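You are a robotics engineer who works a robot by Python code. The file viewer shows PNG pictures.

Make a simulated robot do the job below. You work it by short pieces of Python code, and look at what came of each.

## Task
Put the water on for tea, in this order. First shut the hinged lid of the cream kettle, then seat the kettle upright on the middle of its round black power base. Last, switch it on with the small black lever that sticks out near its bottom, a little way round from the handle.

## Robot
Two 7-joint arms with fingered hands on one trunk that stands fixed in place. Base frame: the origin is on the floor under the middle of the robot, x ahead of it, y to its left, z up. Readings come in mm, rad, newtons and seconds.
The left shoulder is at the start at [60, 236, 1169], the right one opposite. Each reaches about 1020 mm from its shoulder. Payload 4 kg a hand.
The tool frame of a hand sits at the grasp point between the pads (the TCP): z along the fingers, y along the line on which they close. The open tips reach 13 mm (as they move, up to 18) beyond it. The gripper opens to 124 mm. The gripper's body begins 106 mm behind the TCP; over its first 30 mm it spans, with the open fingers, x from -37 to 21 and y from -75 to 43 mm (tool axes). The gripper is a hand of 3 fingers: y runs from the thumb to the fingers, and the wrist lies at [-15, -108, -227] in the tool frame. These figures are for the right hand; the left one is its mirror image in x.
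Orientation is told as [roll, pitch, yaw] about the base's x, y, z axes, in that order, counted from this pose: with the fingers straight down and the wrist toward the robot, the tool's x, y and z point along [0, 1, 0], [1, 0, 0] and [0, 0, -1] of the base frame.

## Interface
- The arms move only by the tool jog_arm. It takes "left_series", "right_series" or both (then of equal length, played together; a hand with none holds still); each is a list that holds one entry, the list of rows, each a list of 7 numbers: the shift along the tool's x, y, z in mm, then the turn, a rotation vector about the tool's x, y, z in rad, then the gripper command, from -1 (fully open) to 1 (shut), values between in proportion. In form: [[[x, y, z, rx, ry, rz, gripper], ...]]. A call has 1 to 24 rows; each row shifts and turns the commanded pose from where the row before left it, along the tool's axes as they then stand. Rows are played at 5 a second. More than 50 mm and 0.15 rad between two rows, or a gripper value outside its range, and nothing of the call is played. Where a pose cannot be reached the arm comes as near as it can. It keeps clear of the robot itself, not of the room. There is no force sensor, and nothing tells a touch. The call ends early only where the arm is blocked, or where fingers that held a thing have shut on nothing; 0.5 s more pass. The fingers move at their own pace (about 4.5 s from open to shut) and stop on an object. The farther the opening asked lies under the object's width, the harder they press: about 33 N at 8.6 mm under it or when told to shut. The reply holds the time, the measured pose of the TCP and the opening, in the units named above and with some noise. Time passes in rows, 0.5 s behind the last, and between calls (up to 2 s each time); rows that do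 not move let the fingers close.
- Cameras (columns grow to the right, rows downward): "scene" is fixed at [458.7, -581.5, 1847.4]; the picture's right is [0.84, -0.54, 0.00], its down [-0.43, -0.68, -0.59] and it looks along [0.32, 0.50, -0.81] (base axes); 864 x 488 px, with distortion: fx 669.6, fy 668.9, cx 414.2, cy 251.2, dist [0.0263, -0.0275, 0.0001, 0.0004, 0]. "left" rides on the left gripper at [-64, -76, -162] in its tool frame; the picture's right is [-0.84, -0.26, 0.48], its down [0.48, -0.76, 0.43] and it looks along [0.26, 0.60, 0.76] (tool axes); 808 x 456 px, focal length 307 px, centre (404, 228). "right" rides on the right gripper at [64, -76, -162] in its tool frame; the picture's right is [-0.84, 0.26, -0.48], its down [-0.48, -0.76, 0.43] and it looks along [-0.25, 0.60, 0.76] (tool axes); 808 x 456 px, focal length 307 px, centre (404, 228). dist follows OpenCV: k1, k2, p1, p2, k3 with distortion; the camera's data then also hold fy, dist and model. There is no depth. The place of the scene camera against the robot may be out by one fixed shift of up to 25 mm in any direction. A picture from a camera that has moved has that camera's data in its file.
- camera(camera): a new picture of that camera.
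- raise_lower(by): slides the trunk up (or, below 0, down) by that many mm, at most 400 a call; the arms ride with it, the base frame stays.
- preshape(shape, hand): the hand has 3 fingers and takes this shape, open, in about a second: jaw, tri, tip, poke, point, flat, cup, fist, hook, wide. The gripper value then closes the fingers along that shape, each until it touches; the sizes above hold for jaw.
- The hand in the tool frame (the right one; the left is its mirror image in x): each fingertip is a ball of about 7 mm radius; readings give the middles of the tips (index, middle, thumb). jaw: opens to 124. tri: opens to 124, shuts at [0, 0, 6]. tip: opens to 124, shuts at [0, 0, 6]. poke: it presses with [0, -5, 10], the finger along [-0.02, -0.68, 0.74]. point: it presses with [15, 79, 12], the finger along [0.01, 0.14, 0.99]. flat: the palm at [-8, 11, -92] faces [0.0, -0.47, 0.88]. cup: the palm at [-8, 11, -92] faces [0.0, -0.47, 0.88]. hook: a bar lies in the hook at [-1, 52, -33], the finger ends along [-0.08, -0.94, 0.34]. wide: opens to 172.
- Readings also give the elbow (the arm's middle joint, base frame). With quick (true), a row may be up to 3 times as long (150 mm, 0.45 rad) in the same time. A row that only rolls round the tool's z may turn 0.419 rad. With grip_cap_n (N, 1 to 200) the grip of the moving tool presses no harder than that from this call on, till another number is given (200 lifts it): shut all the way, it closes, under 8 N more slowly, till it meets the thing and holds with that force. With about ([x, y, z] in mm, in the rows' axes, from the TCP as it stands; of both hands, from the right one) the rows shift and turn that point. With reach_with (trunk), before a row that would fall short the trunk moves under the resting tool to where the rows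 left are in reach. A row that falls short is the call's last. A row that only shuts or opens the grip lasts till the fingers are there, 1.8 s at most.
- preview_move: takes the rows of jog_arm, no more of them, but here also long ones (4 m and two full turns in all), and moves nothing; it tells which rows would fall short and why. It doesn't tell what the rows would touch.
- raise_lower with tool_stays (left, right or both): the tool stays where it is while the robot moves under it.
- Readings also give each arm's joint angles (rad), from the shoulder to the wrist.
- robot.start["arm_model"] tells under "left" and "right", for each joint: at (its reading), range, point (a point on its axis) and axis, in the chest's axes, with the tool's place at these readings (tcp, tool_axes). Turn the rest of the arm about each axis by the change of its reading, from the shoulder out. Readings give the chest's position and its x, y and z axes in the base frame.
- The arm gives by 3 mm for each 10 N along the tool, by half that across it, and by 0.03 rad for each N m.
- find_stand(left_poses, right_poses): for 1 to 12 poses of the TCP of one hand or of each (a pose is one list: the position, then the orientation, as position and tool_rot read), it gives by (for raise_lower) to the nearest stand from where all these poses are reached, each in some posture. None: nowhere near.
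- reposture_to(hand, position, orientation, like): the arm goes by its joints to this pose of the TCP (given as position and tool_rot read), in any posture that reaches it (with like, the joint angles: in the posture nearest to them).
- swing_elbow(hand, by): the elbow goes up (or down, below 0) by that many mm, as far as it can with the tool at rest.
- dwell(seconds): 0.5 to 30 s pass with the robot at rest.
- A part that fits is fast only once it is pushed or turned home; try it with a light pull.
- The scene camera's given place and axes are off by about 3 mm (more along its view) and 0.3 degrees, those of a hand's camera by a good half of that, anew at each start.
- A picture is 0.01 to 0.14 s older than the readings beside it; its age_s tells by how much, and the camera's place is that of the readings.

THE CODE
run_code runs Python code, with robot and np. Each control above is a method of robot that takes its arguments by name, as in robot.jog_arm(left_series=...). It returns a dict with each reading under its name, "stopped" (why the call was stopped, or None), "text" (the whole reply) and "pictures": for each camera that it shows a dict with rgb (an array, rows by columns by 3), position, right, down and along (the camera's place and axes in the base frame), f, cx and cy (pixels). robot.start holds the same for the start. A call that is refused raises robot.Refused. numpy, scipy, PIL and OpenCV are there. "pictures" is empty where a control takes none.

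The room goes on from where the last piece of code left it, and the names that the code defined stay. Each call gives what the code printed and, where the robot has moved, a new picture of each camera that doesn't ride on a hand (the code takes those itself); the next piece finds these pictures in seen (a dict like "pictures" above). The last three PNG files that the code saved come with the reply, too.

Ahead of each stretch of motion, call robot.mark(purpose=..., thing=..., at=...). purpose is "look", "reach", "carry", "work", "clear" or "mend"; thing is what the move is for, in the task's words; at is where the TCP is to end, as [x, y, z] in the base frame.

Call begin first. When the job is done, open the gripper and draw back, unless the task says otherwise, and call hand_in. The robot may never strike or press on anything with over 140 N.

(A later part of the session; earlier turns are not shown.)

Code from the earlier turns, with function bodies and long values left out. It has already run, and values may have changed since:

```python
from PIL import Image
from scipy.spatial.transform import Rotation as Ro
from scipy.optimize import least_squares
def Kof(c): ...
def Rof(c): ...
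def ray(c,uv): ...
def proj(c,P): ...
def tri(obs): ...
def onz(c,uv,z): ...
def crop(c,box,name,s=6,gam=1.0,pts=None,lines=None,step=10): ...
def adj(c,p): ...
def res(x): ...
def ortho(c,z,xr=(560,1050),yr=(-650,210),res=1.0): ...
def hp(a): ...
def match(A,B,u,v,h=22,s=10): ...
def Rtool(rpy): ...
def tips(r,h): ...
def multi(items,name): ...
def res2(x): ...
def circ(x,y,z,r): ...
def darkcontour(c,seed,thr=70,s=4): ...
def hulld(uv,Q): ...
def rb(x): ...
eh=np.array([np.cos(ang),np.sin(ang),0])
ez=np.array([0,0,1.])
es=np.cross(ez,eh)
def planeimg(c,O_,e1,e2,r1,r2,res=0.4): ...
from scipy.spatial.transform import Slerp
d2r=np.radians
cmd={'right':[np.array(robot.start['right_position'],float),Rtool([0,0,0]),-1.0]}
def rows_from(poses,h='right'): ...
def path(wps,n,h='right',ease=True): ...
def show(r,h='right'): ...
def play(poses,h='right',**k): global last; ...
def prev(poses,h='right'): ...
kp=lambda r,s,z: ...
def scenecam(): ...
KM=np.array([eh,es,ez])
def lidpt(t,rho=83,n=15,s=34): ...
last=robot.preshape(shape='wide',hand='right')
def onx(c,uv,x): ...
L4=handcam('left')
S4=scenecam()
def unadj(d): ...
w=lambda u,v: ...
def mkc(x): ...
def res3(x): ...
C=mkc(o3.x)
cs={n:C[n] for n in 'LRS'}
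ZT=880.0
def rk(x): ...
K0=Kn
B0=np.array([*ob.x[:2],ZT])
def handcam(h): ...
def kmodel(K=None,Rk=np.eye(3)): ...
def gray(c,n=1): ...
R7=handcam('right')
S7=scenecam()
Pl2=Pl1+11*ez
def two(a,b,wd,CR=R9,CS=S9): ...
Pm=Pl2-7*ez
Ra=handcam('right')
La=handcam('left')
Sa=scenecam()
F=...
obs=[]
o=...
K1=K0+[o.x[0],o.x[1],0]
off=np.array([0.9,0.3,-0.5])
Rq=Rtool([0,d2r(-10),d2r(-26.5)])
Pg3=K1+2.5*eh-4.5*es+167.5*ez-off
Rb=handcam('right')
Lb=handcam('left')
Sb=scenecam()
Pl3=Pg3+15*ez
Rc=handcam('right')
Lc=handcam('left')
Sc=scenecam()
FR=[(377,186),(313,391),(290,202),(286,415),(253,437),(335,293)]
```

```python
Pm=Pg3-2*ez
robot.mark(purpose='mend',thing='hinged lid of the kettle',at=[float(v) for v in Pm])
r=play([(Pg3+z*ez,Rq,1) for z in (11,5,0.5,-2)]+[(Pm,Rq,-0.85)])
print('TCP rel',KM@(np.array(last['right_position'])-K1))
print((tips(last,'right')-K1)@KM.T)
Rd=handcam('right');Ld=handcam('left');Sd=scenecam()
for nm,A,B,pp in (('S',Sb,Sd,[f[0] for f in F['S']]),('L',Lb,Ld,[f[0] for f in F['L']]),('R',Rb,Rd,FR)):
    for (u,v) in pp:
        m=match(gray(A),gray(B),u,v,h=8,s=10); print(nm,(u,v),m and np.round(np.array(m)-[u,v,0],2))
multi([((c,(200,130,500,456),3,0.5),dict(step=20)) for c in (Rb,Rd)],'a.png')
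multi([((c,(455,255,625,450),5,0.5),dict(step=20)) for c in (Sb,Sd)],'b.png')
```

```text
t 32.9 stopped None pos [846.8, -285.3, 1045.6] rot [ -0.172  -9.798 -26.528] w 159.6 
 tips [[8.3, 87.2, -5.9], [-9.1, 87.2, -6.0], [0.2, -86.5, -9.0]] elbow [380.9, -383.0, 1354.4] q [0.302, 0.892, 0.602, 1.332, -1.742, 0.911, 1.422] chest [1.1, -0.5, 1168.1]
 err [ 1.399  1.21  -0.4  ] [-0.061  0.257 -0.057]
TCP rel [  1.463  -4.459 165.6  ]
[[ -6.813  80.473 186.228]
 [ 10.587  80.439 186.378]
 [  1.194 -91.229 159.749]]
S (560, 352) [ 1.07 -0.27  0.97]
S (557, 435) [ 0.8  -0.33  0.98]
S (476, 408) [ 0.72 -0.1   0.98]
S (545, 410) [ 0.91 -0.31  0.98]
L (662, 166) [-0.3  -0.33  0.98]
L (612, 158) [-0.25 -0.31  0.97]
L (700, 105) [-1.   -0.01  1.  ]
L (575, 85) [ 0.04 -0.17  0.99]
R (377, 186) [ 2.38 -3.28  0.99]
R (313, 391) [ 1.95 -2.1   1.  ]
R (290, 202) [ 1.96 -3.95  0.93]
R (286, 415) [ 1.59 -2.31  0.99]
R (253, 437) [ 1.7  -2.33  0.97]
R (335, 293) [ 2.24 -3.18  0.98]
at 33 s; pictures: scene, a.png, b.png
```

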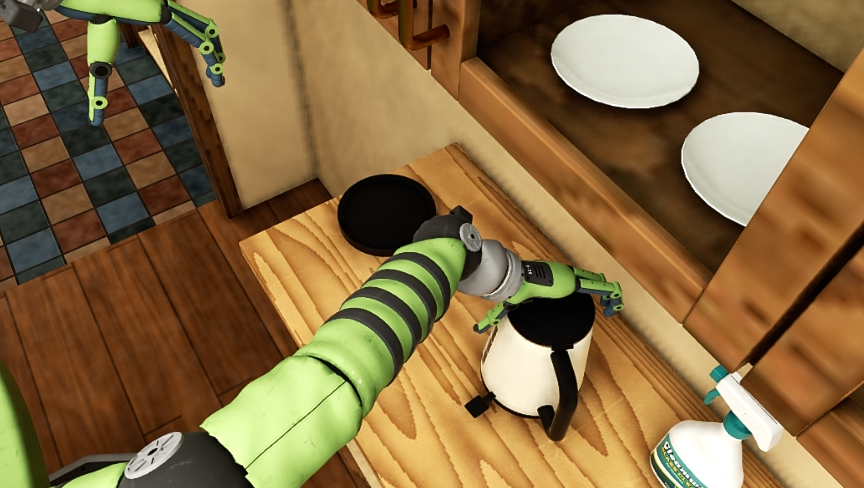

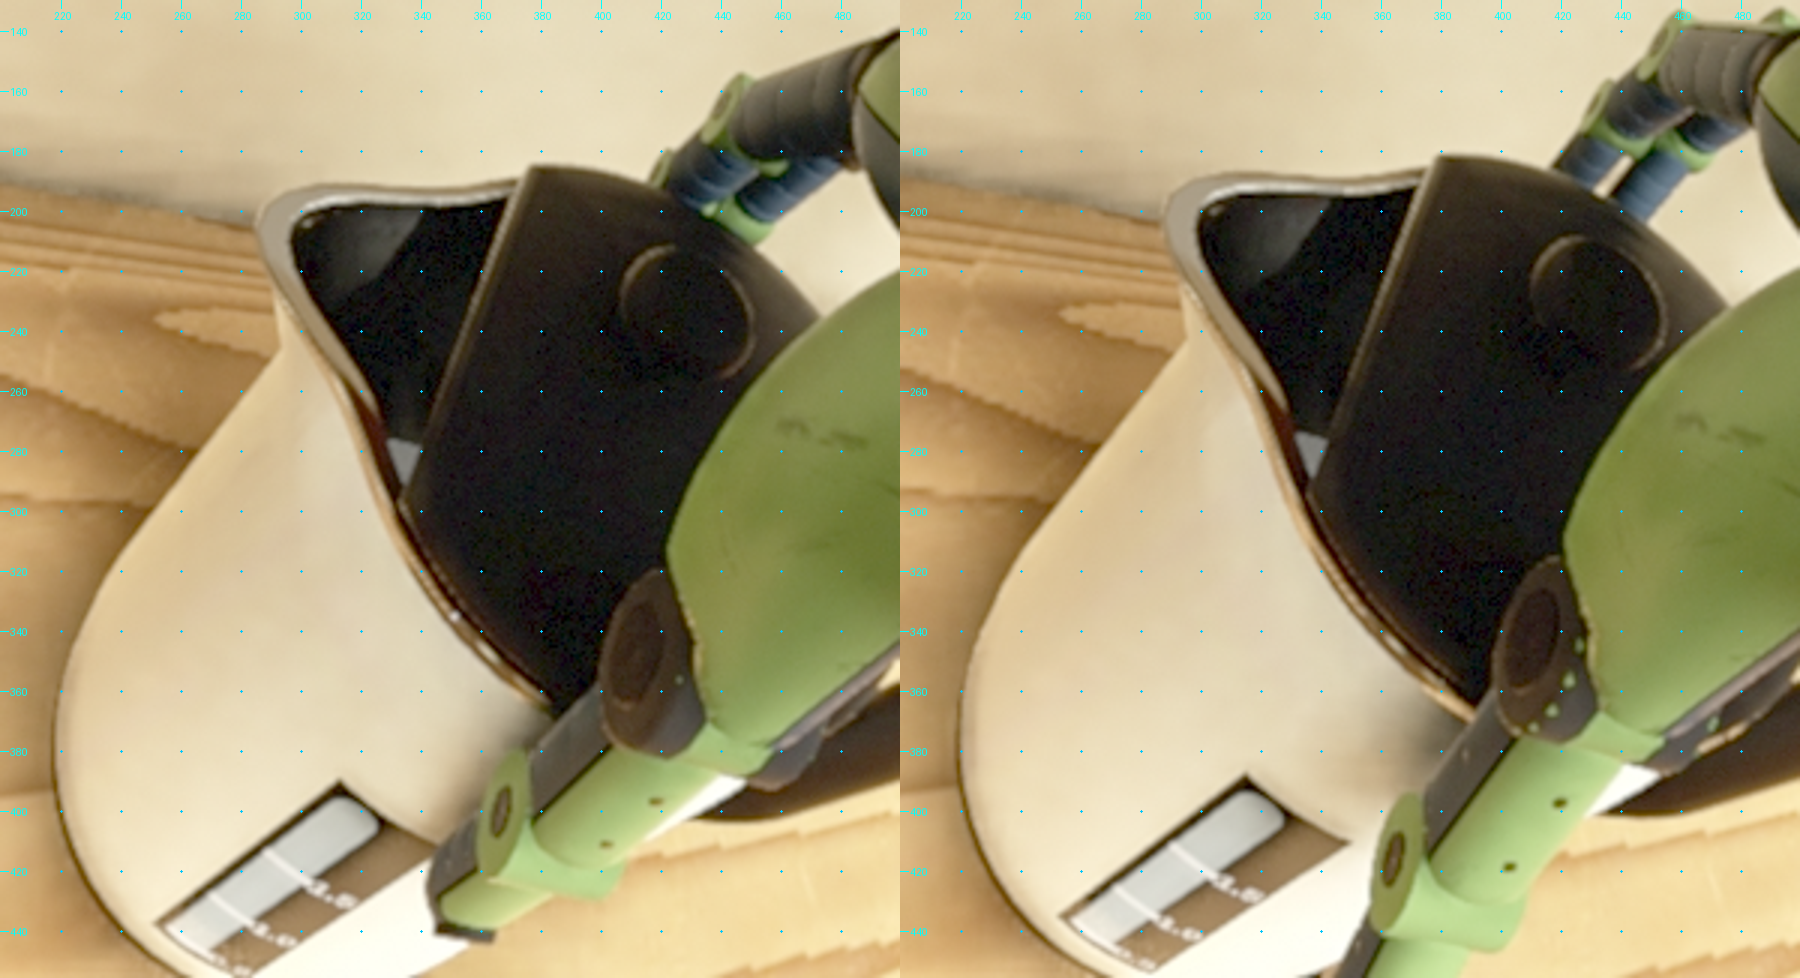

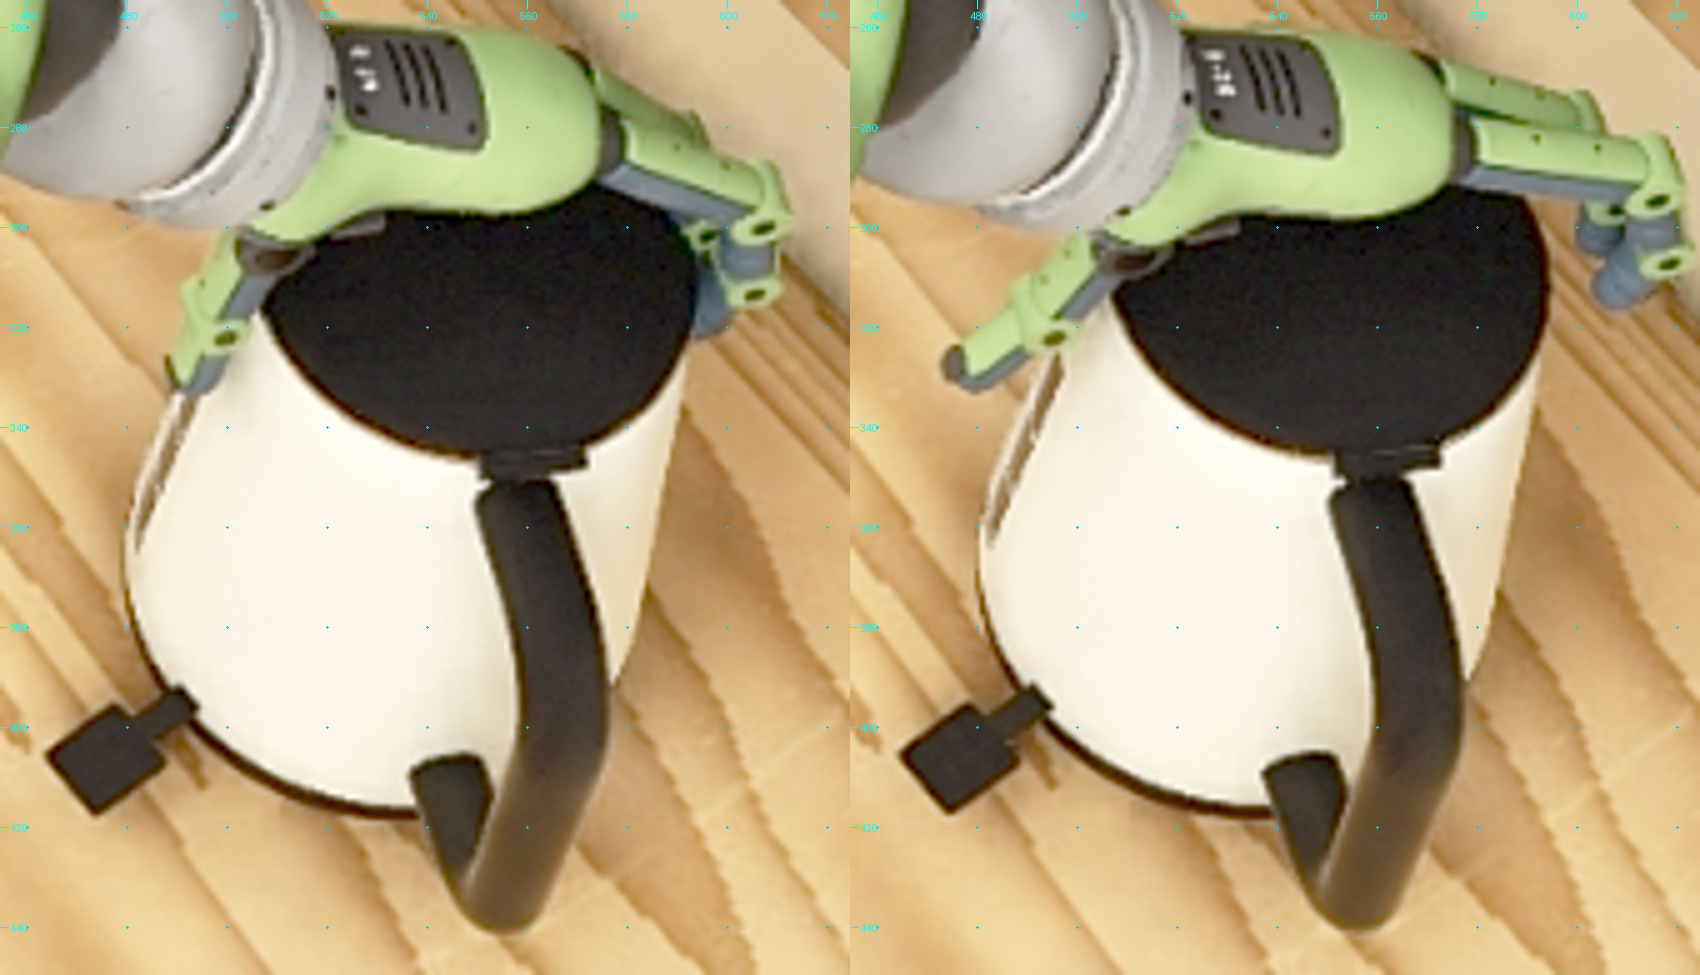

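```python
obs=[]
for nm,A,B in (('S',S4,Sd),('L',L4,Ld)):
    for (u,v),z in F[nm]:
        m=match(gray(A),gray(B),u,v,h=8,s=14); obs.append((cs[nm],onz(cs[nm],(u,v),ZT+z)-K0,m[:2]))
o=least_squares(lambda x:np.concatenate([proj(c,K0+[x[0],x[1],0]+Ro.from_rotvec([0,0,x[2]]).apply(p))[0]-uv for c,p,uv in obs]),[0,0,0.])
print(o.x,np.abs(o.fun).max()); K2=K0+[o.x[0],o.x[1],0]; yaw2=o.x[2]
Image.fromarray(np.hstack([planeimg(C[n],K0,eh,ez,(40,160),(-10,230),0.3) for n in ('L','R','R1','S')])).save('a.png')
Rz=lambda a:Ro.from_rotvec([0,0,a]).as_matrix()
eh2=Rz(yaw2)@eh; es2=Rz(yaw2)@es
def Rshake(psi):
    z=np.array([np.cos(psi),np.sin(psi),0]); return np.c_[ez,np.cross(z,ez),z]
Rh=Rshake(d2r(24)); bar_t=np.array([0,6.3,-83])
Ph=K2+123*eh2+148*ez-Rh@bar_t
nrm=np.array([0,-.47,.88])
Rh2=Rshake(d2r(44)); Pb=B0+Rz(d2r(20))@(Ph-K2)+[0,0,15]
W1=cmd['right'][0]+[0,0,60]
print(Ph,Pb)
prev([(W1,Rq,-1),(Ph-70*Rh@nrm,Rh,-1),(Ph,Rh,-1),(Ph+[0,0,60],Rh,-1),(Pb+[0,0,45],Rh2,-1),(Pb,Rh2,-1)])
```

```text
[ 2.413  0.419 -0.019] 0.6773002572733731
[ 869.037 -355.888 1028.   ] [ 866.02    44.697 1043.   ]
every row is in reach
right fingertips at the last pose, as now bent (base frame): [[923.0, -23.0, 1050.0], [923.0, -23.0, 1033.0], [800.0, 101.0, 1042.0]]
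at 33 s; pictures: scene, a.png
```

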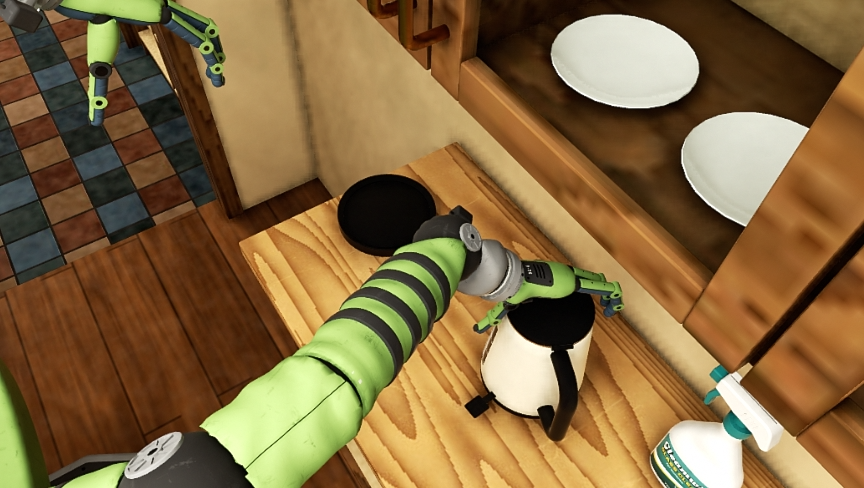

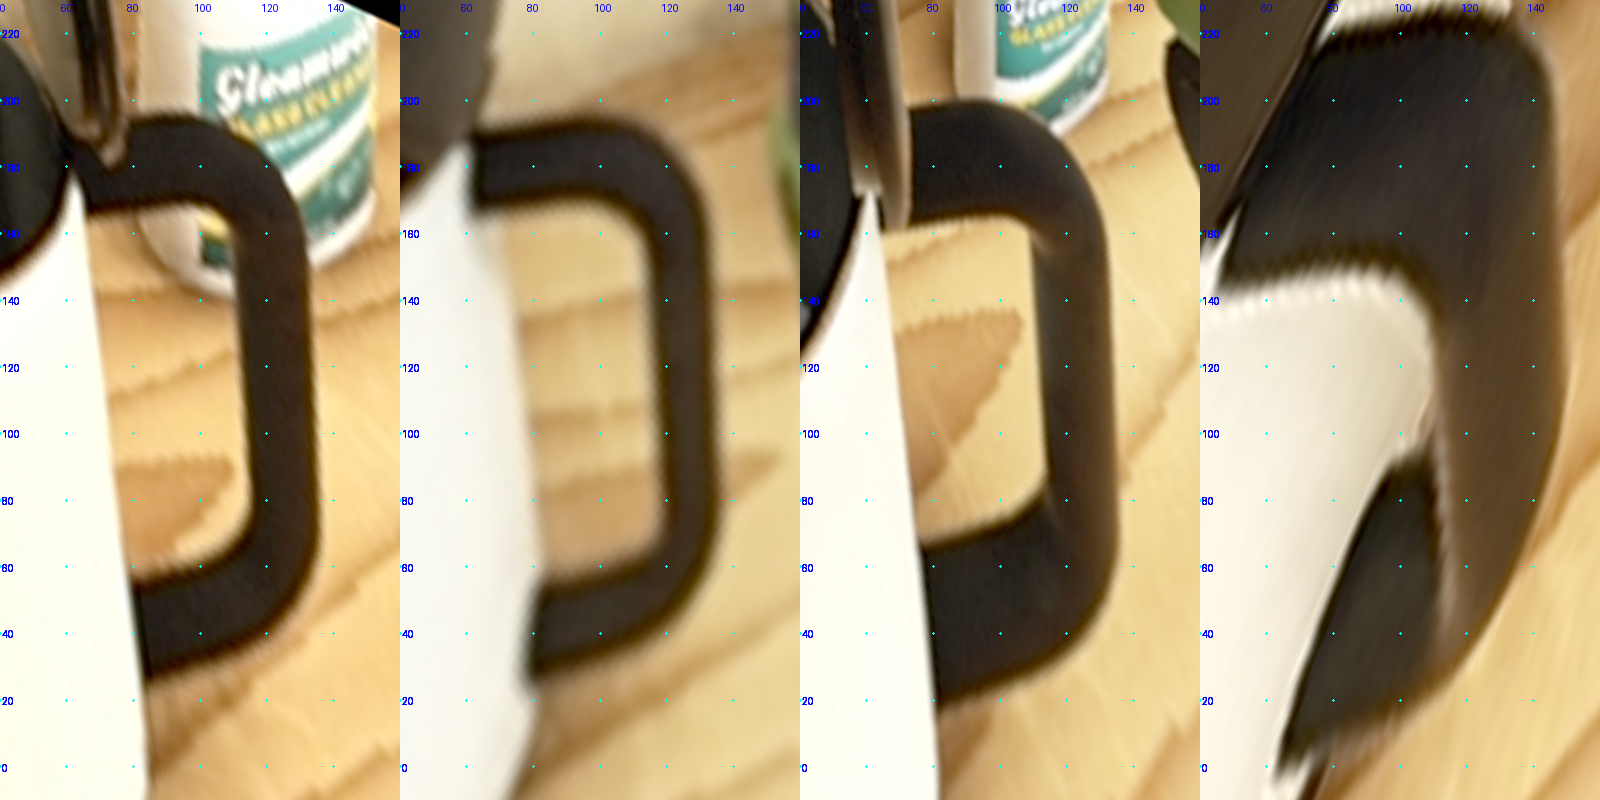

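```python
p0=cmd['right'][0].copy()
sl=Slerp([0,1],Ro.from_matrix([Rq,Rh]))
W1=p0+[0,0,88]+40*eh-12*es
robot.mark(purpose='mend',thing='handle of the kettle',at=[float(v) for v in W1])
poses=path([(p0+[0,0,40],Rq,-0.85),(W1,sl(0.12).as_matrix(),-0.85)],6)
for p,Q,g in poses: print(np.round(((p+np.array(last['right_fingertips'])@Q.T)-K2)@KM.T).ravel())
r=play(poses)
last=robot.preshape(shape='hook',hand='right'); cmd['right'][2]=-1.0; show(last)
Re=handcam('right');Le=handcam('left');Se=scenecam()
crop(Re,(0,0,808,456),'a.png',2,0.6,step=40,pts=proj(Re,tips(last,'right')))
crop(Se,(460,240,650,450),'b.png',5,0.6,pts=proj(Se,tips(last,'right')))
crop(Le,(540,0,808,190),'c.png',5,0.6,pts=proj(Le,tips(last,'right')))
```

```text
[ -5.  78. 199.  12.  78. 199.   3. -93. 172.]
[ -5.  78. 217.  12.  78. 218.   3. -93. 190.]
[ -3.  78. 237.  15.  78. 237.   5. -94. 210.]
[ 11.  74. 257.  29.  74. 256.  15. -97. 226.]
[  30.   69.  272.   48.   68.  269.   28. -102.  238.]
[  43.   65.  280.   61.   65.  277.   38. -105.  244.]
t 34.7 stopped None pos [818.3, -315.5, 1132.4] rot [ 10.714 -12.089 -31.341] w 157.7 
 tips [[8.3, 87.2, -5.9], [-9.1, 87.2, -6.0], [0.2, -86.5, -9.0]] elbow [319.3, -424.0, 1409.1] q [0.44, 0.681, 0.691, 1.491, -1.689, 0.806, 1.538] chest [2.3, -0.3, 1170.9]
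 err [ 1.486  1.453 -1.6  ] [0.01  0.275 0.021]
t 36.3 stopped None pos [818.1, -315.5, 1132.4] rot [ 10.6   -12.089 -31.341] w 40.0 
 tips [[6.8, 38.9, -17.2], [-9.6, 42.8, -7.8], [57.8, 72.8, -48.1]] elbow [319.0, -420.0, 1411.6] q [0.438, 0.681, 0.691, 1.491, -1.688, 0.808, 1.536] chest [2.2, -0.4, 1170.9]
 err [ 1.286  1.453 -1.6  ] [-0.086  0.333 -0.003]
at 36 s; pictures: scene, a.png, b.png, c.png
```

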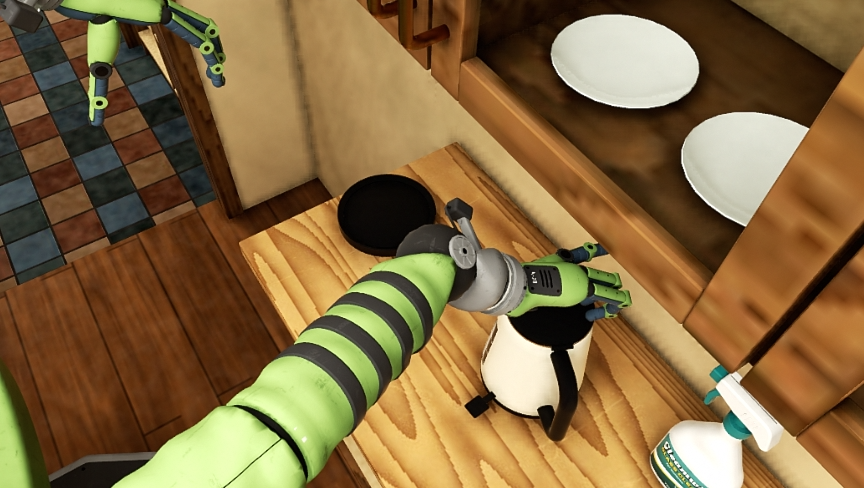

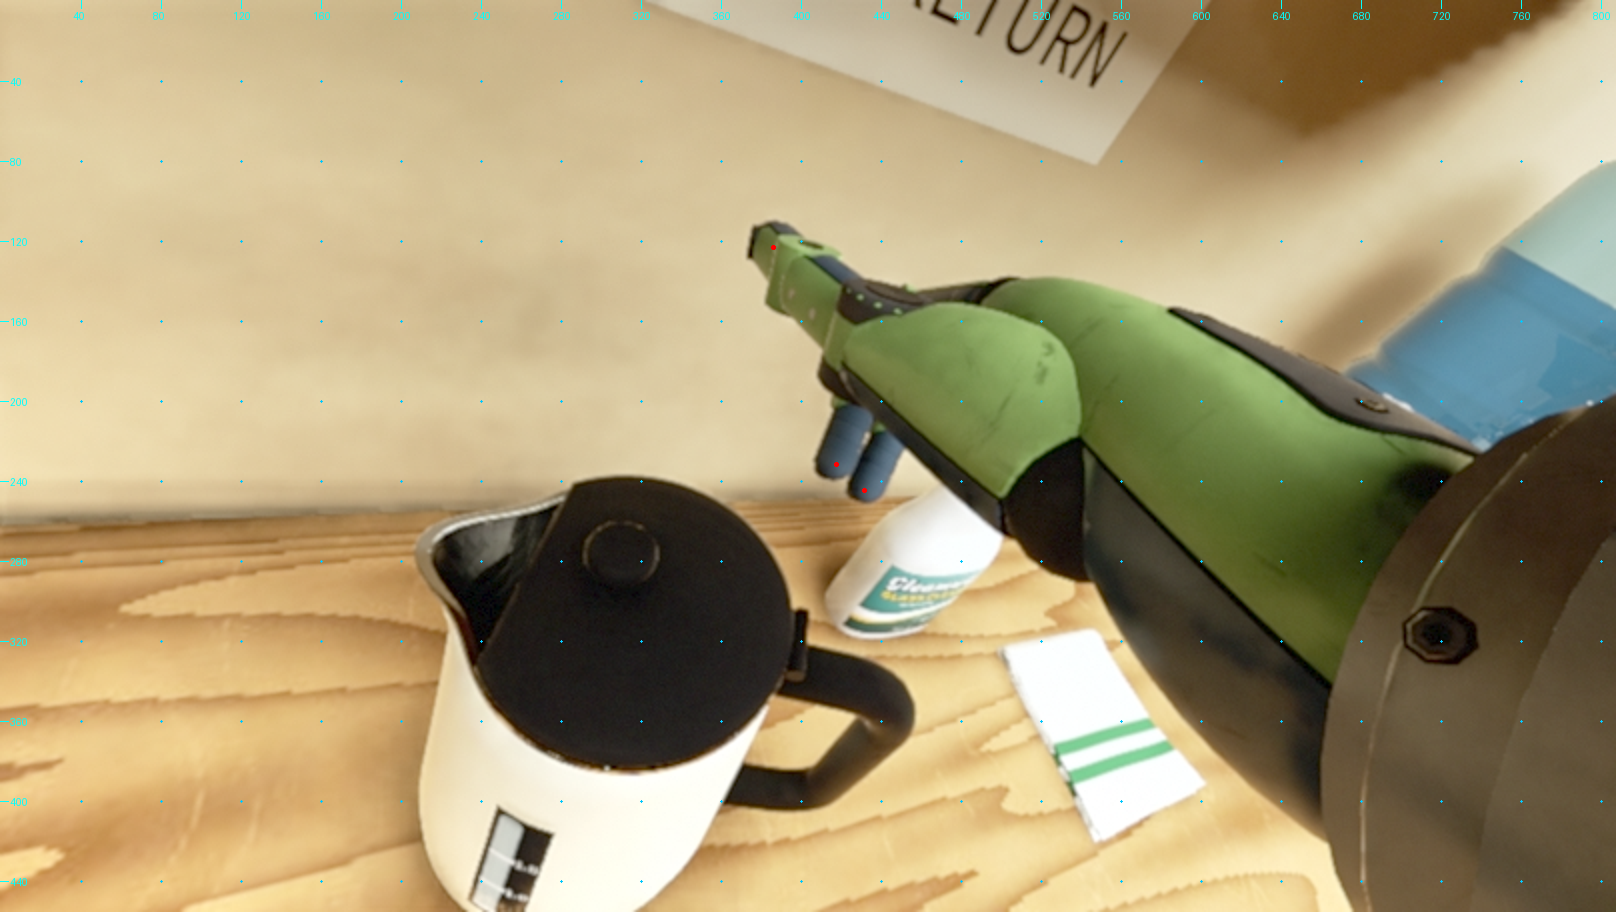

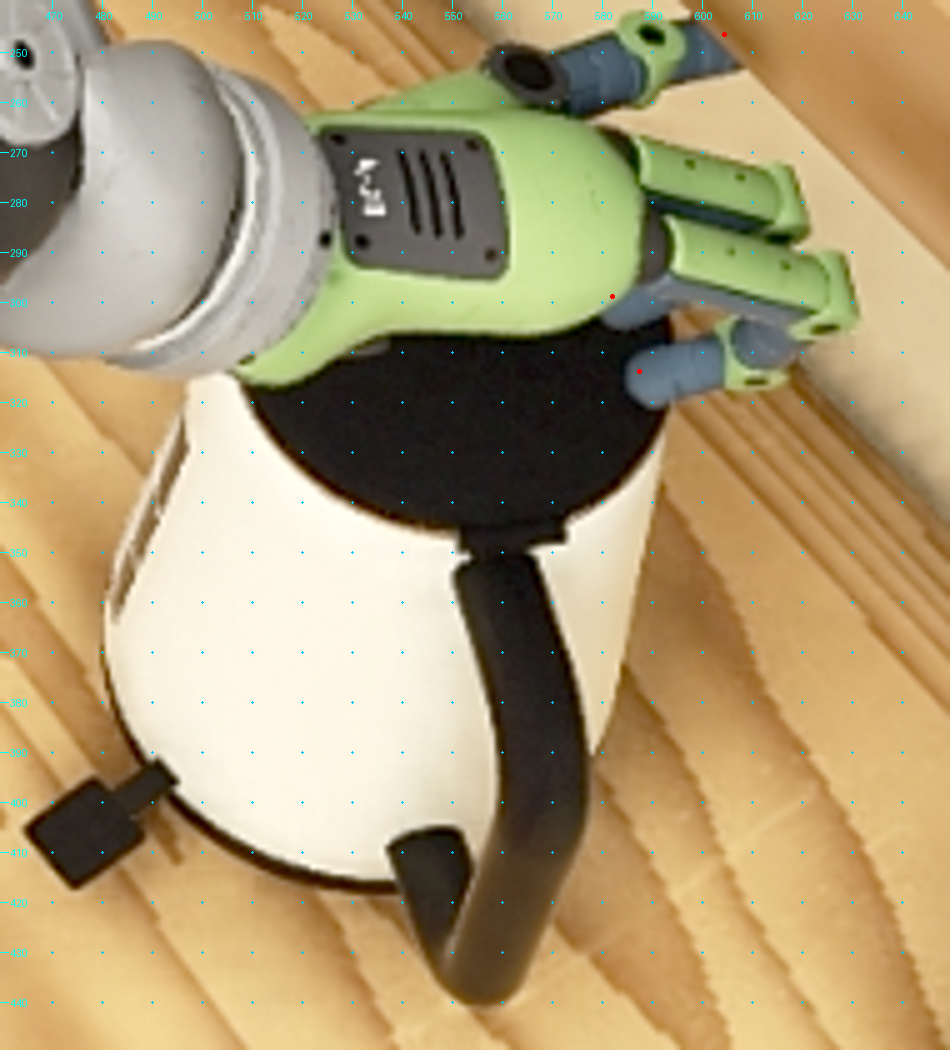

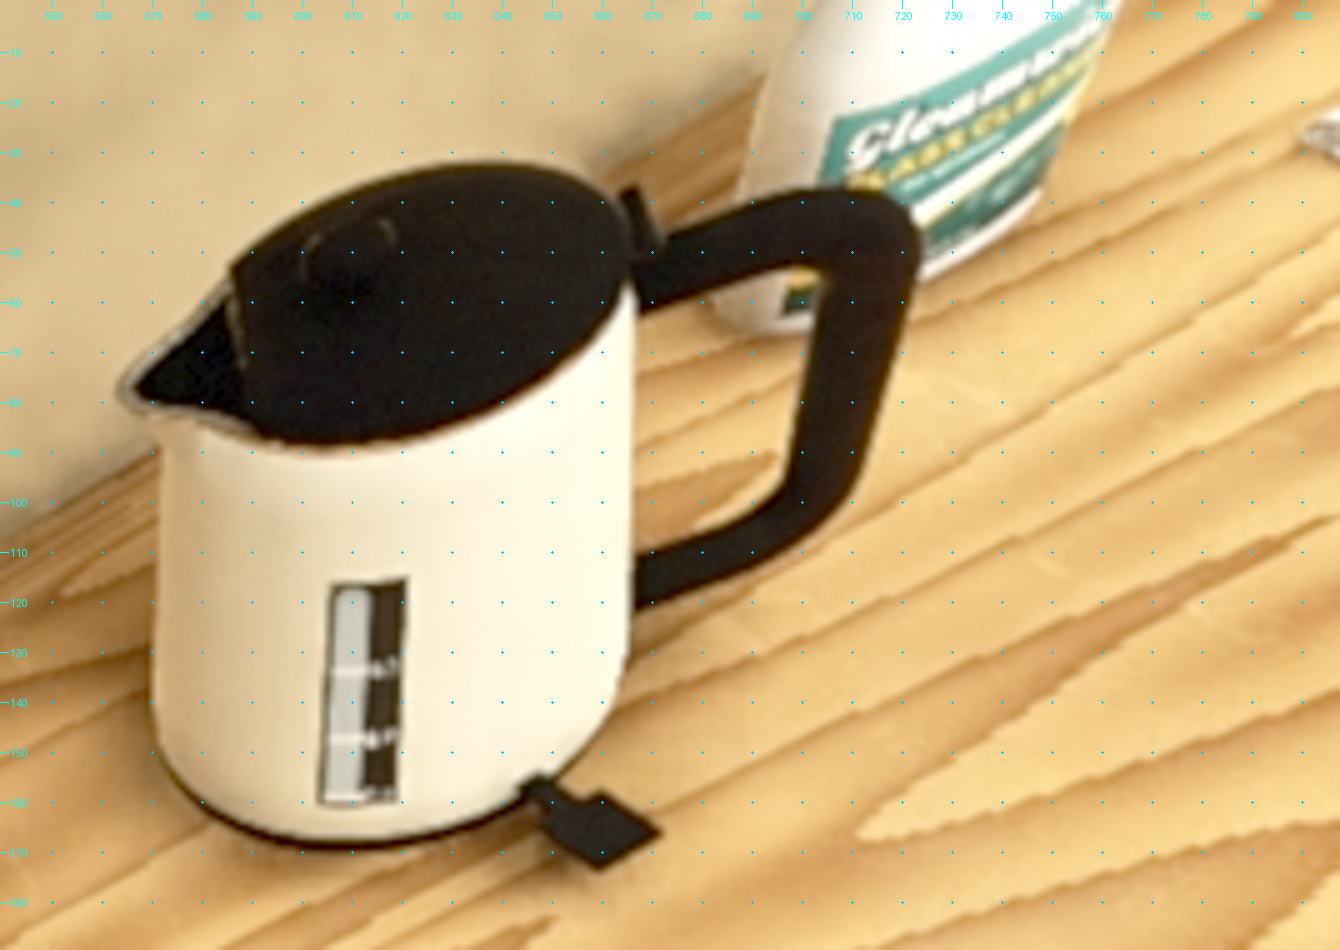

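```python
Pt=np.array(last['right_position']);Rt=Rtool(last['right_tool_rot'])
for n,a,b in (('MCP',(565,254.5),(446,147)),('IP',(590,246.5),(405,122))):
    P,e=tri([(Se,a),(Re,b)]);print(n,Rt.T@(P-Pt),e)
def seg(a,b,r,n=6): return [(*(np.array(a)+(np.array(b)-a)*t),r) for t in np.linspace(0,1,n)]
body=[]
for x in (-14,0,10): body+=seg((x,28,-101),(x-6,-40,-140),16)
body+=seg((-12,-55,-158),(-15,-108,-227),48)+[(-15,-108,-227,65),(64,-76,-162,25)]
hookS=body+seg((10,37,-97),(9,72,-52),9)+seg((9,72,-52),(8,59,-24),8)+seg((8,59,-24),(7,39,-17),7)+seg((-11,39,-97),(-10,79,-48),9)+seg((-10,79,-48),(-10,65,-16),8)+seg((-10,65,-16),(-10,43,-8),7)+seg((15,-25,-120),(42,20,-88),16)+seg((42,20,-88),(58,73,-48),9)
def kdist(P,K,yaw,Rk=None):
    M=np.array([Rz(yaw)@eh,Rz(yaw)@es,ez]); Q=(P-K)@M.T
    rr=np.hypot(Q[:,0],Q[:,1]); z=Q[:,2]
    d1=np.hypot(np.maximum(rr-np.interp(z,[0,30,100,150,193],[78,79,73,66,59]),0),np.maximum(z-203,0))
    d2=np.linalg.norm(Q-[-15,0,217],axis=1)-15
    Hc=np.array([(60,180),(80,181),(100,183),(114,177),(121,163),(122.3,150),(126,75),(123,60),(112,50),(80,42)],float)
    Hs=np.vstack([np.linspace(a,b,12) for a,b in zip(Hc[:-1],Hc[1:])])
    d3=np.sqrt((Q[:,None,0]-Hs[None,:,0])**2+np.maximum(np.abs(Q[:,None,1])-3,0)**2+(Q[:,None,2]-Hs[None,:,1])**2).min(1)-8
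    return np.c_[d1,d2,d3]
def clear(p,Q,Sp,K,yaw):
    Sp=np.array(Sp,float);P=p+Sp[:,:3]@Q.T
    d=kdist(P,K,yaw)
    db=np.hypot(np.maximum(np.hypot(P[:,0]-940,P[:,1]+520)-55,0),np.maximum(P[:,2]-1160,0))
    return np.round((np.c_[d,db,P[:,2]-ZT]-Sp[:,3:]).min(0))
print('bottle base',[onz(Re,uv,ZT) for uv in [(414,304),(425,316),(440,318),(455,314)]])
Ps=Ph-55*Rh@nrm
sl=Slerp([0,1],Ro.from_matrix([cmd['right'][1],Rh]))
Wm=0.3*cmd['right'][0]+0.7*Ps+[-12,-22,50]
poses=path([(Wm,sl(0.6).as_matrix(),-1),(Ps,Rh,-1)],15)
for (p,Q,g),row in zip(poses,rows_from(poses)): print(np.round(p),clear(p,Q,hookS,K2,yaw2),round(np.linalg.norm(row[3:6]),3))
print('final',clear(Ph,Rh,hookS,K2,yaw2))
prev(poses)
```

```text
MCP [ 35.191  23.262 -92.054] [array([ 0.2, -0.4]), array([0.4, 1.2])]
IP [ 51.008  54.271 -69.154] [array([ 0.1, -0.2]), array([0.2, 0.5])]
bottle base [array([ 934.019, -485.424,  880.   ]), array([ 910.843, -496.964,  880.   ]), array([ 903.438, -523.005,  880.   ]), array([ 905.991, -555.26 ,  880.   ])]
[ 817. -323. 1134.] [ 60.  70.  76. 104. 262.] 0.046
[ 817. -333. 1133.] [ 61.  79.  76.  95. 261.] 0.067
[ 817. -344. 1132.] [ 65.  90.  74.  84. 259.] 0.085
[ 817. -357. 1131.] [ 70. 102.  73.  73. 256.] 0.1
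[ 817. -369. 1128.] [ 77. 114.  72.  63. 252.] 0.112
[ 817. -381. 1124.] [ 84. 126.  72.  57. 247.] 0.12
[ 817. -389. 1119.] [ 89. 135.  72.  55. 240.] 0.125
[ 818. -395. 1114.] [ 92. 141.  69.  54. 232.] 0.127
[ 818. -397. 1107.] [ 92. 144.  64.  55. 223.] 0.125
[ 820. -398. 1096.] [ 90. 145.  56.  54. 203.] 0.12
[ 823. -398. 1080.] [ 89. 146.  50.  52. 169.] 0.112
[ 827. -399. 1064.] [ 88. 148.  47.  50. 136.] 0.1
[ 831. -399. 1049.] [ 85. 152.  44.  48. 107.] 0.085
[ 833. -399. 1037.] [ 82. 156.  43.  46.  84.] 0.067
[ 835. -399. 1028.] [ 81. 159.  44.  45.  68.] 0.046
final [ 40. 118.  -2.  46.  68.]
every row is in reach
right fingertips at the last pose, as now bent (base frame): [[837.0, -442.0, 1034.0], [847.0, -442.0, 1017.0], [822.0, -485.0, 1085.0]]
at 36 s; pictures: scene
```

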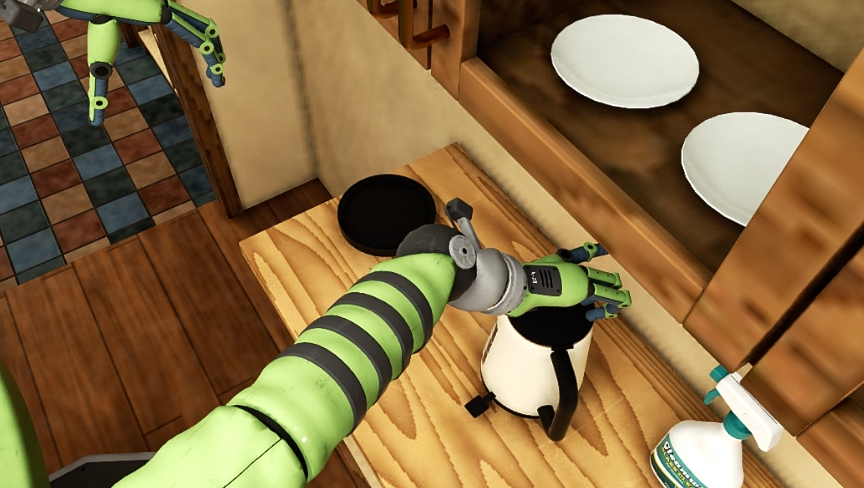

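```python
Ph=K2+122.5*eh2+143*ez-Rh@bar_t
Ps=Ph-32*Rh@nrm
Wm=0.3*cmd['right'][0]+0.7*Ps+[-10,-22,35]
poses=path([(Wm,sl(0.6).as_matrix(),-1),(Ps,Rh,-1)],14)
cl=np.array([clear(p,Q,hookS,K2,yaw2) for p,Q,g in poses]);print(cl.min(0),max(np.linalg.norm(r[3:6]) for r in rows_from(poses)))
assert cl.min()>15
robot.mark(purpose='reach',thing='handle of the kettle',at=[float(v) for v in Ps])
r=play(poses)
Rf=handcam('right');Lf=handcam('left');Sf=scenecam()
def tool2w(q): return np.array(last['right_position'])+np.atleast_2d(q)@Rtool(last['right_tool_rot']).T
mk=np.vstack([tips(last,'right'),tool2w([[-8,11,-92],[-28,11,-92],[12,11,-92]])])
crop(Rf,(0,0,808,456),'a.png',2,0.6,step=40,pts=proj(Rf,mk))
crop(Sf,(420,320,650,488),'b.png',6,0.6,pts=proj(Sf,mk))
crop(Lf,(620,0,808,220),'c.png',5,0.6,pts=proj(Lf,mk))
```

```text
[59. 70. 24. 45. 63.] 0.13554551728410072
t 41.7 stopped None pos [850.9, -382.6, 1020.9] rot [ 89.897  -0.115 -66.005] w 40.0 
 tips [[6.8, 38.9, -17.2], [-10.1, 41.7, -8.8], [58.1, 71.5, -46.7]] elbow [426.0, -280.3, 1327.0] q [-0.101, 1.072, -0.616, 1.658, 0.035, -1.143, 1.744] chest [2.4, 1.0, 1169.1]
 err [ 1.24  -1.961 -2.1  ] [-0.147  0.047 -0.005]
at 42 s; pictures: scene, a.png, b.png, c.png
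```

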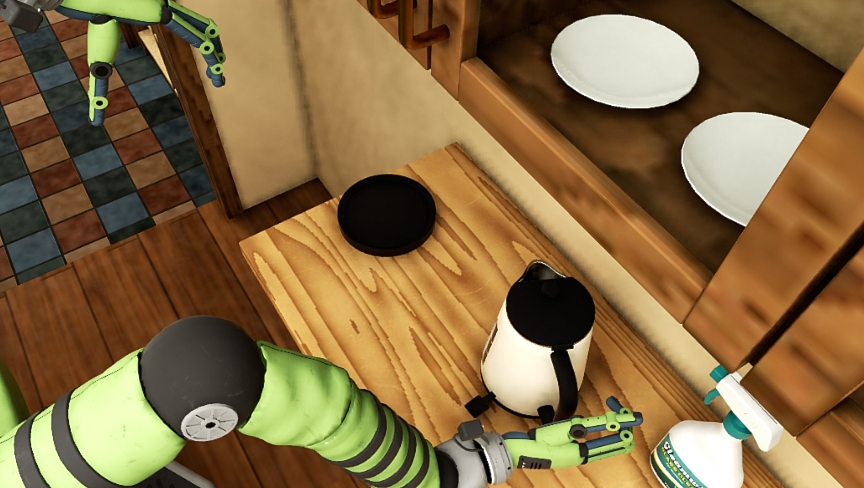

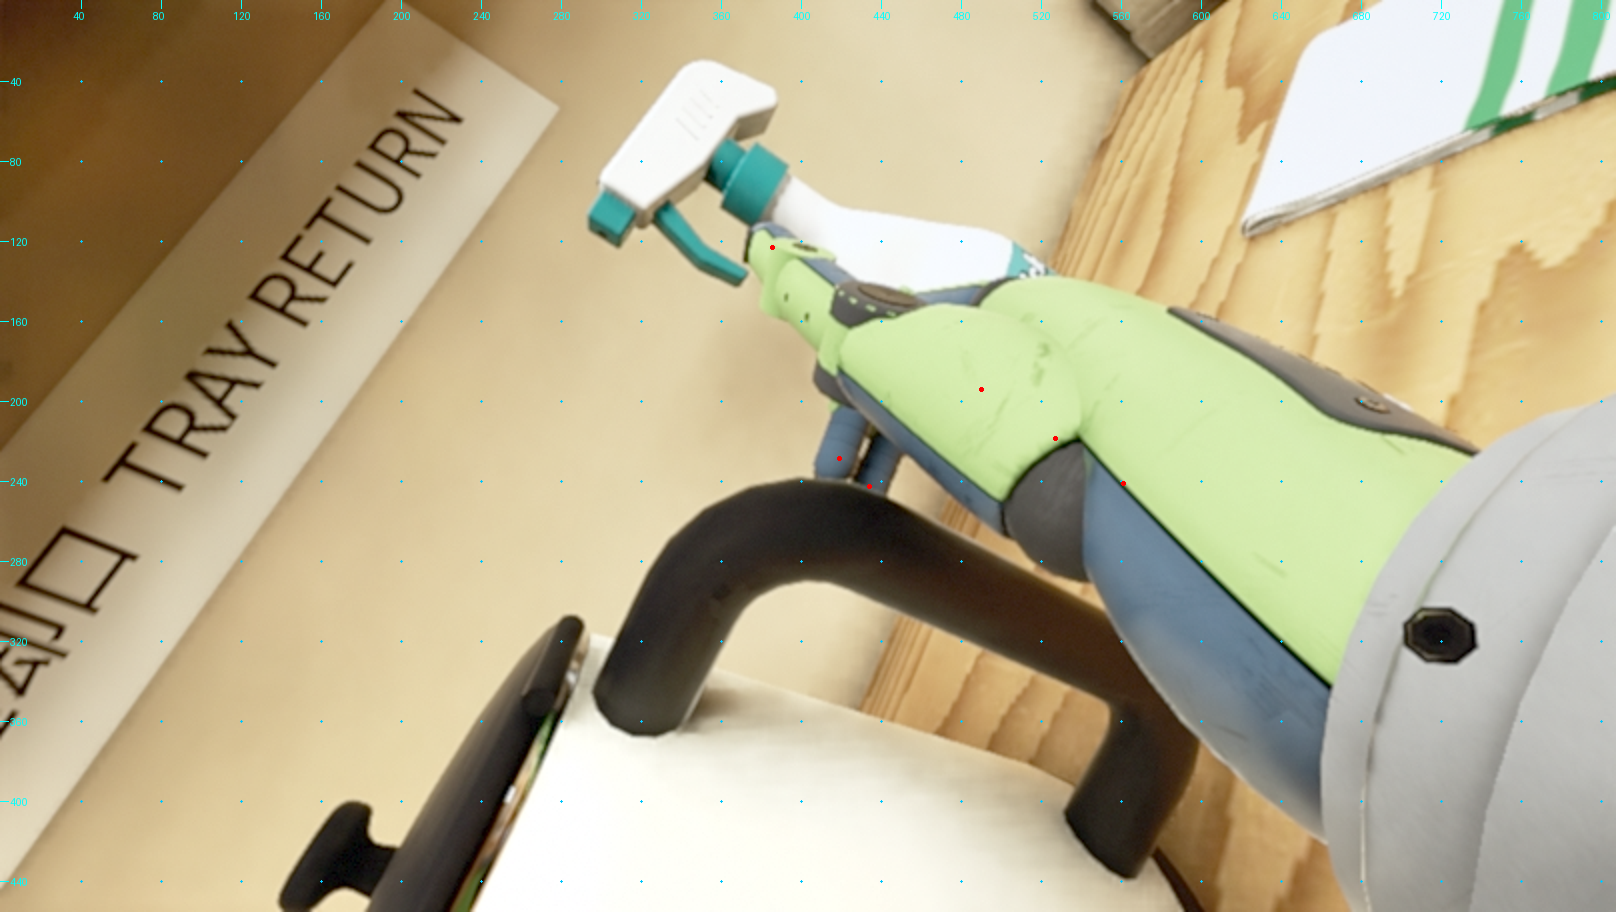

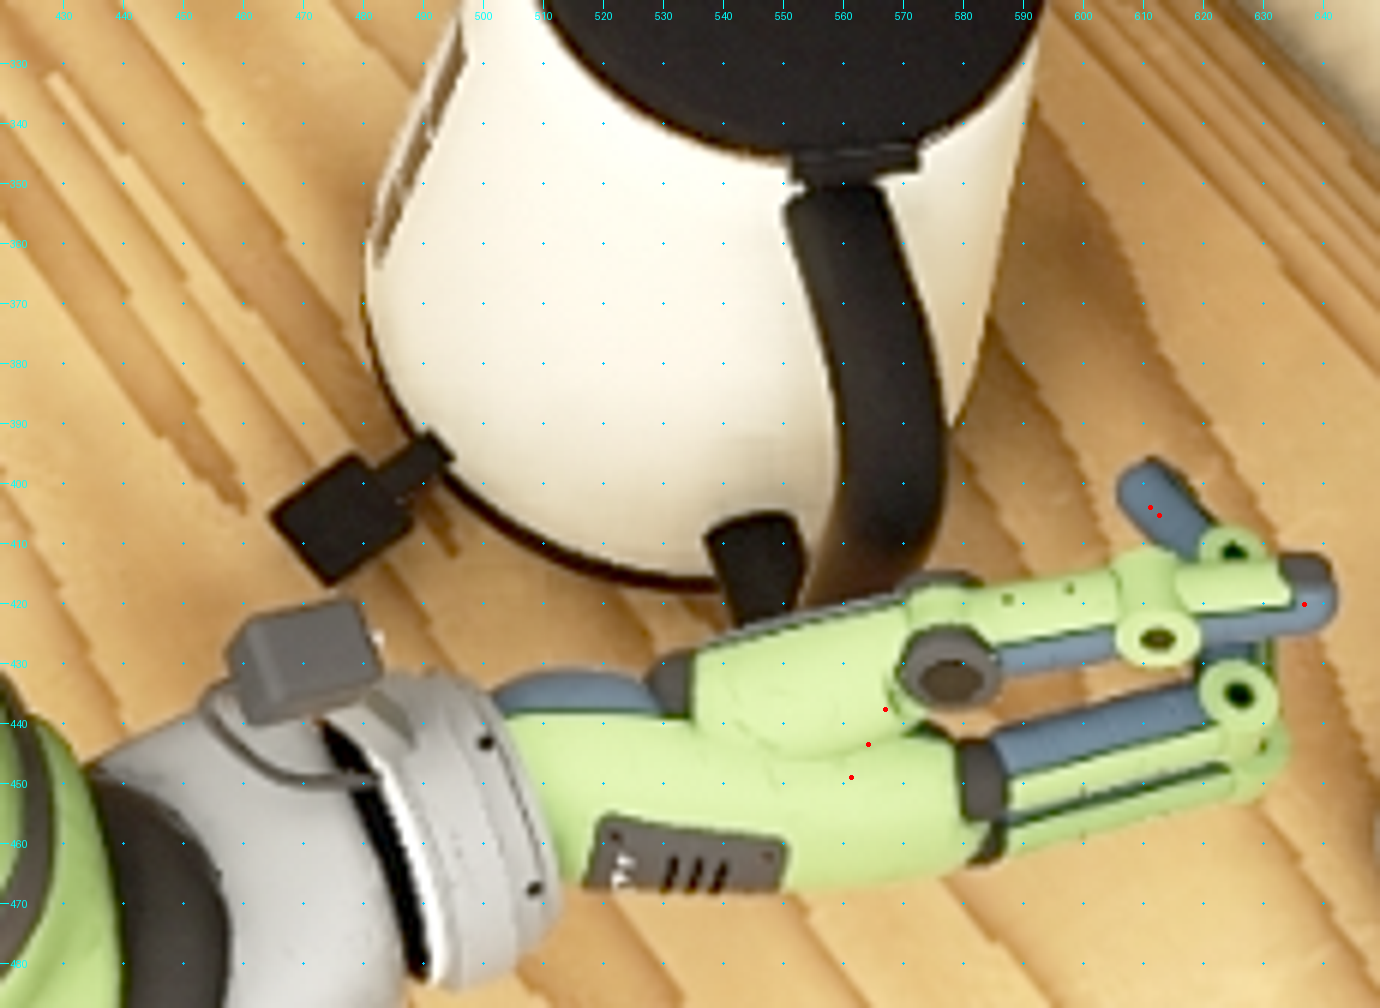

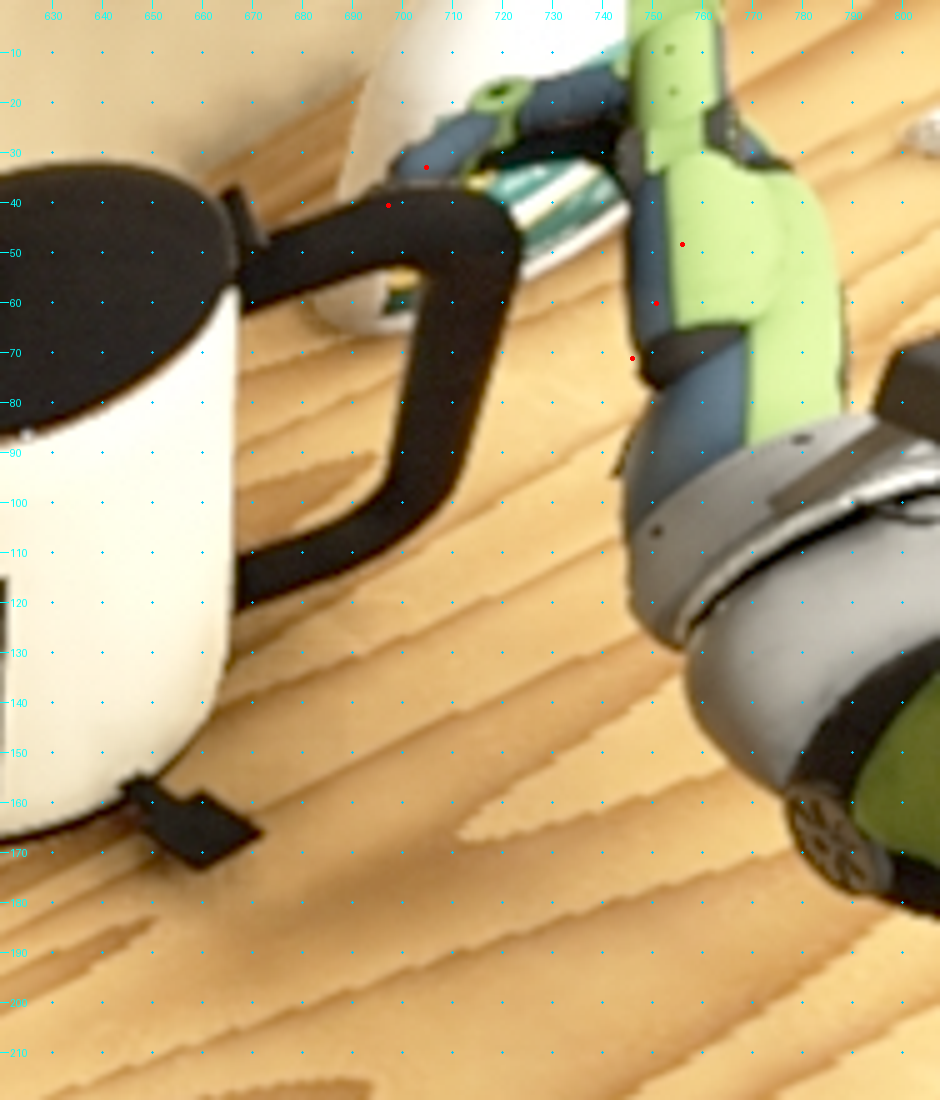

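```python
Pt=np.array(last['right_position']);Rt=Rtool(last['right_tool_rot'])
av=np.array([0,.88,.47]);av/=np.linalg.norm(av);nv=np.array([0,-av[2],av[1]]);pp=np.array([0,11,-92.])
pal=lambda q:np.array([q[0],(q-pp)@av,(q-pp)@nv])
for n,uv,x in (('PIP',(626,435),17),('DIP',(625.3,411.3),15),('tip',(611.5,402.5),7),('MCP',(583,450),14),('mPIP',(630,444),-2)):
    q=onx(Sf,uv,x);print(n,q,pal(q))
for n,o_ in (('tMCPcap',[(Sf,(578,432.5)),(Rf,(442,147)),(Lf,(764,25))]),('tIPcap',[(Sf,(612.5,426)),(Rf,(402,123))]),('DIP',[(Sf,(625.3,411.3)),(Lf,(719.5,18))])):
    P,e=tri(o_);q=Rt.T@(P-Pt);print(n,q,pal(q),e)
for q in last['right_fingertips']:print(pal(np.array(q)))
Hc=np.array([(60,180),(80,181),(100,183),(114,177),(121,163),(122.3,150),(124,115),(126,75),(123,60),(112,50),(80,42)],float)
Hw=K2+Hc[:,:1]*eh2+Hc[:,1:]*ez
for P in Hw[3:8]:print('bar',pal(Rt.T@(P-Pt)))
def palw(x,a,n): return Pt+Rt@(pp+[x,0,0]+a*av+n*nv)
gl=[np.array([palw(x,a,n) for x,n in ((-30,0),(50,0),(50,20),(-30,20),(-30,0))]) for a in (0,)]
crop(Rf,(260,100,660,456),'a.png',3,0.7,step=20,lines=[proj(Rf,Hw)]+[proj(Rf,g) for g in gl]+[proj(Rf,kmodel(K2)[1])])
im=planeimg(Lf,palw(0,0,0),Rt@nv,ez,(-60,80),(-60,80),0.25);im2=planeimg(Rf,palw(0,0,0),Rt@nv,ez,(-60,80),(-60,80),0.25);im3=planeimg(Sf,palw(0,0,0),Rt@nv,ez,(-60,80),(-60,80),0.25)
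Image.fromarray(np.hstack([im,im2])).save('b.png')
Image.fromarray(planeimg(Sf,palw(30,0,0),Rt@av,Rt@nv,(-100,100),(-60,80),0.2)).save('c.png')
```

```text
PIP [ 17.     70.392 -50.451] [17.    71.963  8.669]
DIP [ 15.     57.5   -20.701] [15.    74.606 40.984]
tip [  7.     38.243 -15.023] [ 7.    60.295 55.065]
MCP [ 14.     34.115 -96.14 ] [ 14.     18.439 -14.541]
mPIP [ -2.     80.35  -49.157] [-2.    81.355  5.12 ]
tMCPcap [ 38.113  20.661 -89.293] [38.113  9.797 -2.164] [array([ 1.2, -0.2]), array([-3.8,  1.1]), array([1.2, 1.4])]
tIPcap [ 52.734  50.7   -67.372] [52.734 46.62   3.021] [array([0. , 0.5]), array([-0.9,  0.7])]
DIP [ 18.48   57.266 -23.402] [18.48  73.128 38.713] [array([-0.3,  0.5]), array([-0.4, -0.3])]
[ 6.8   59.849 52.835]
[-10.1    66.276  58.926]
[58.1   74.707 11.456]
bar [36.045 -3.575 51.132]
bar [22.027 -2.334 44.281]
bar [ 9.023 -2.113 43.035]
bar [-25.981  -1.84   41.451]
bar [-65.986  -1.518  39.584]
at 42 s; pictures: a.png, b.png, c.png
```

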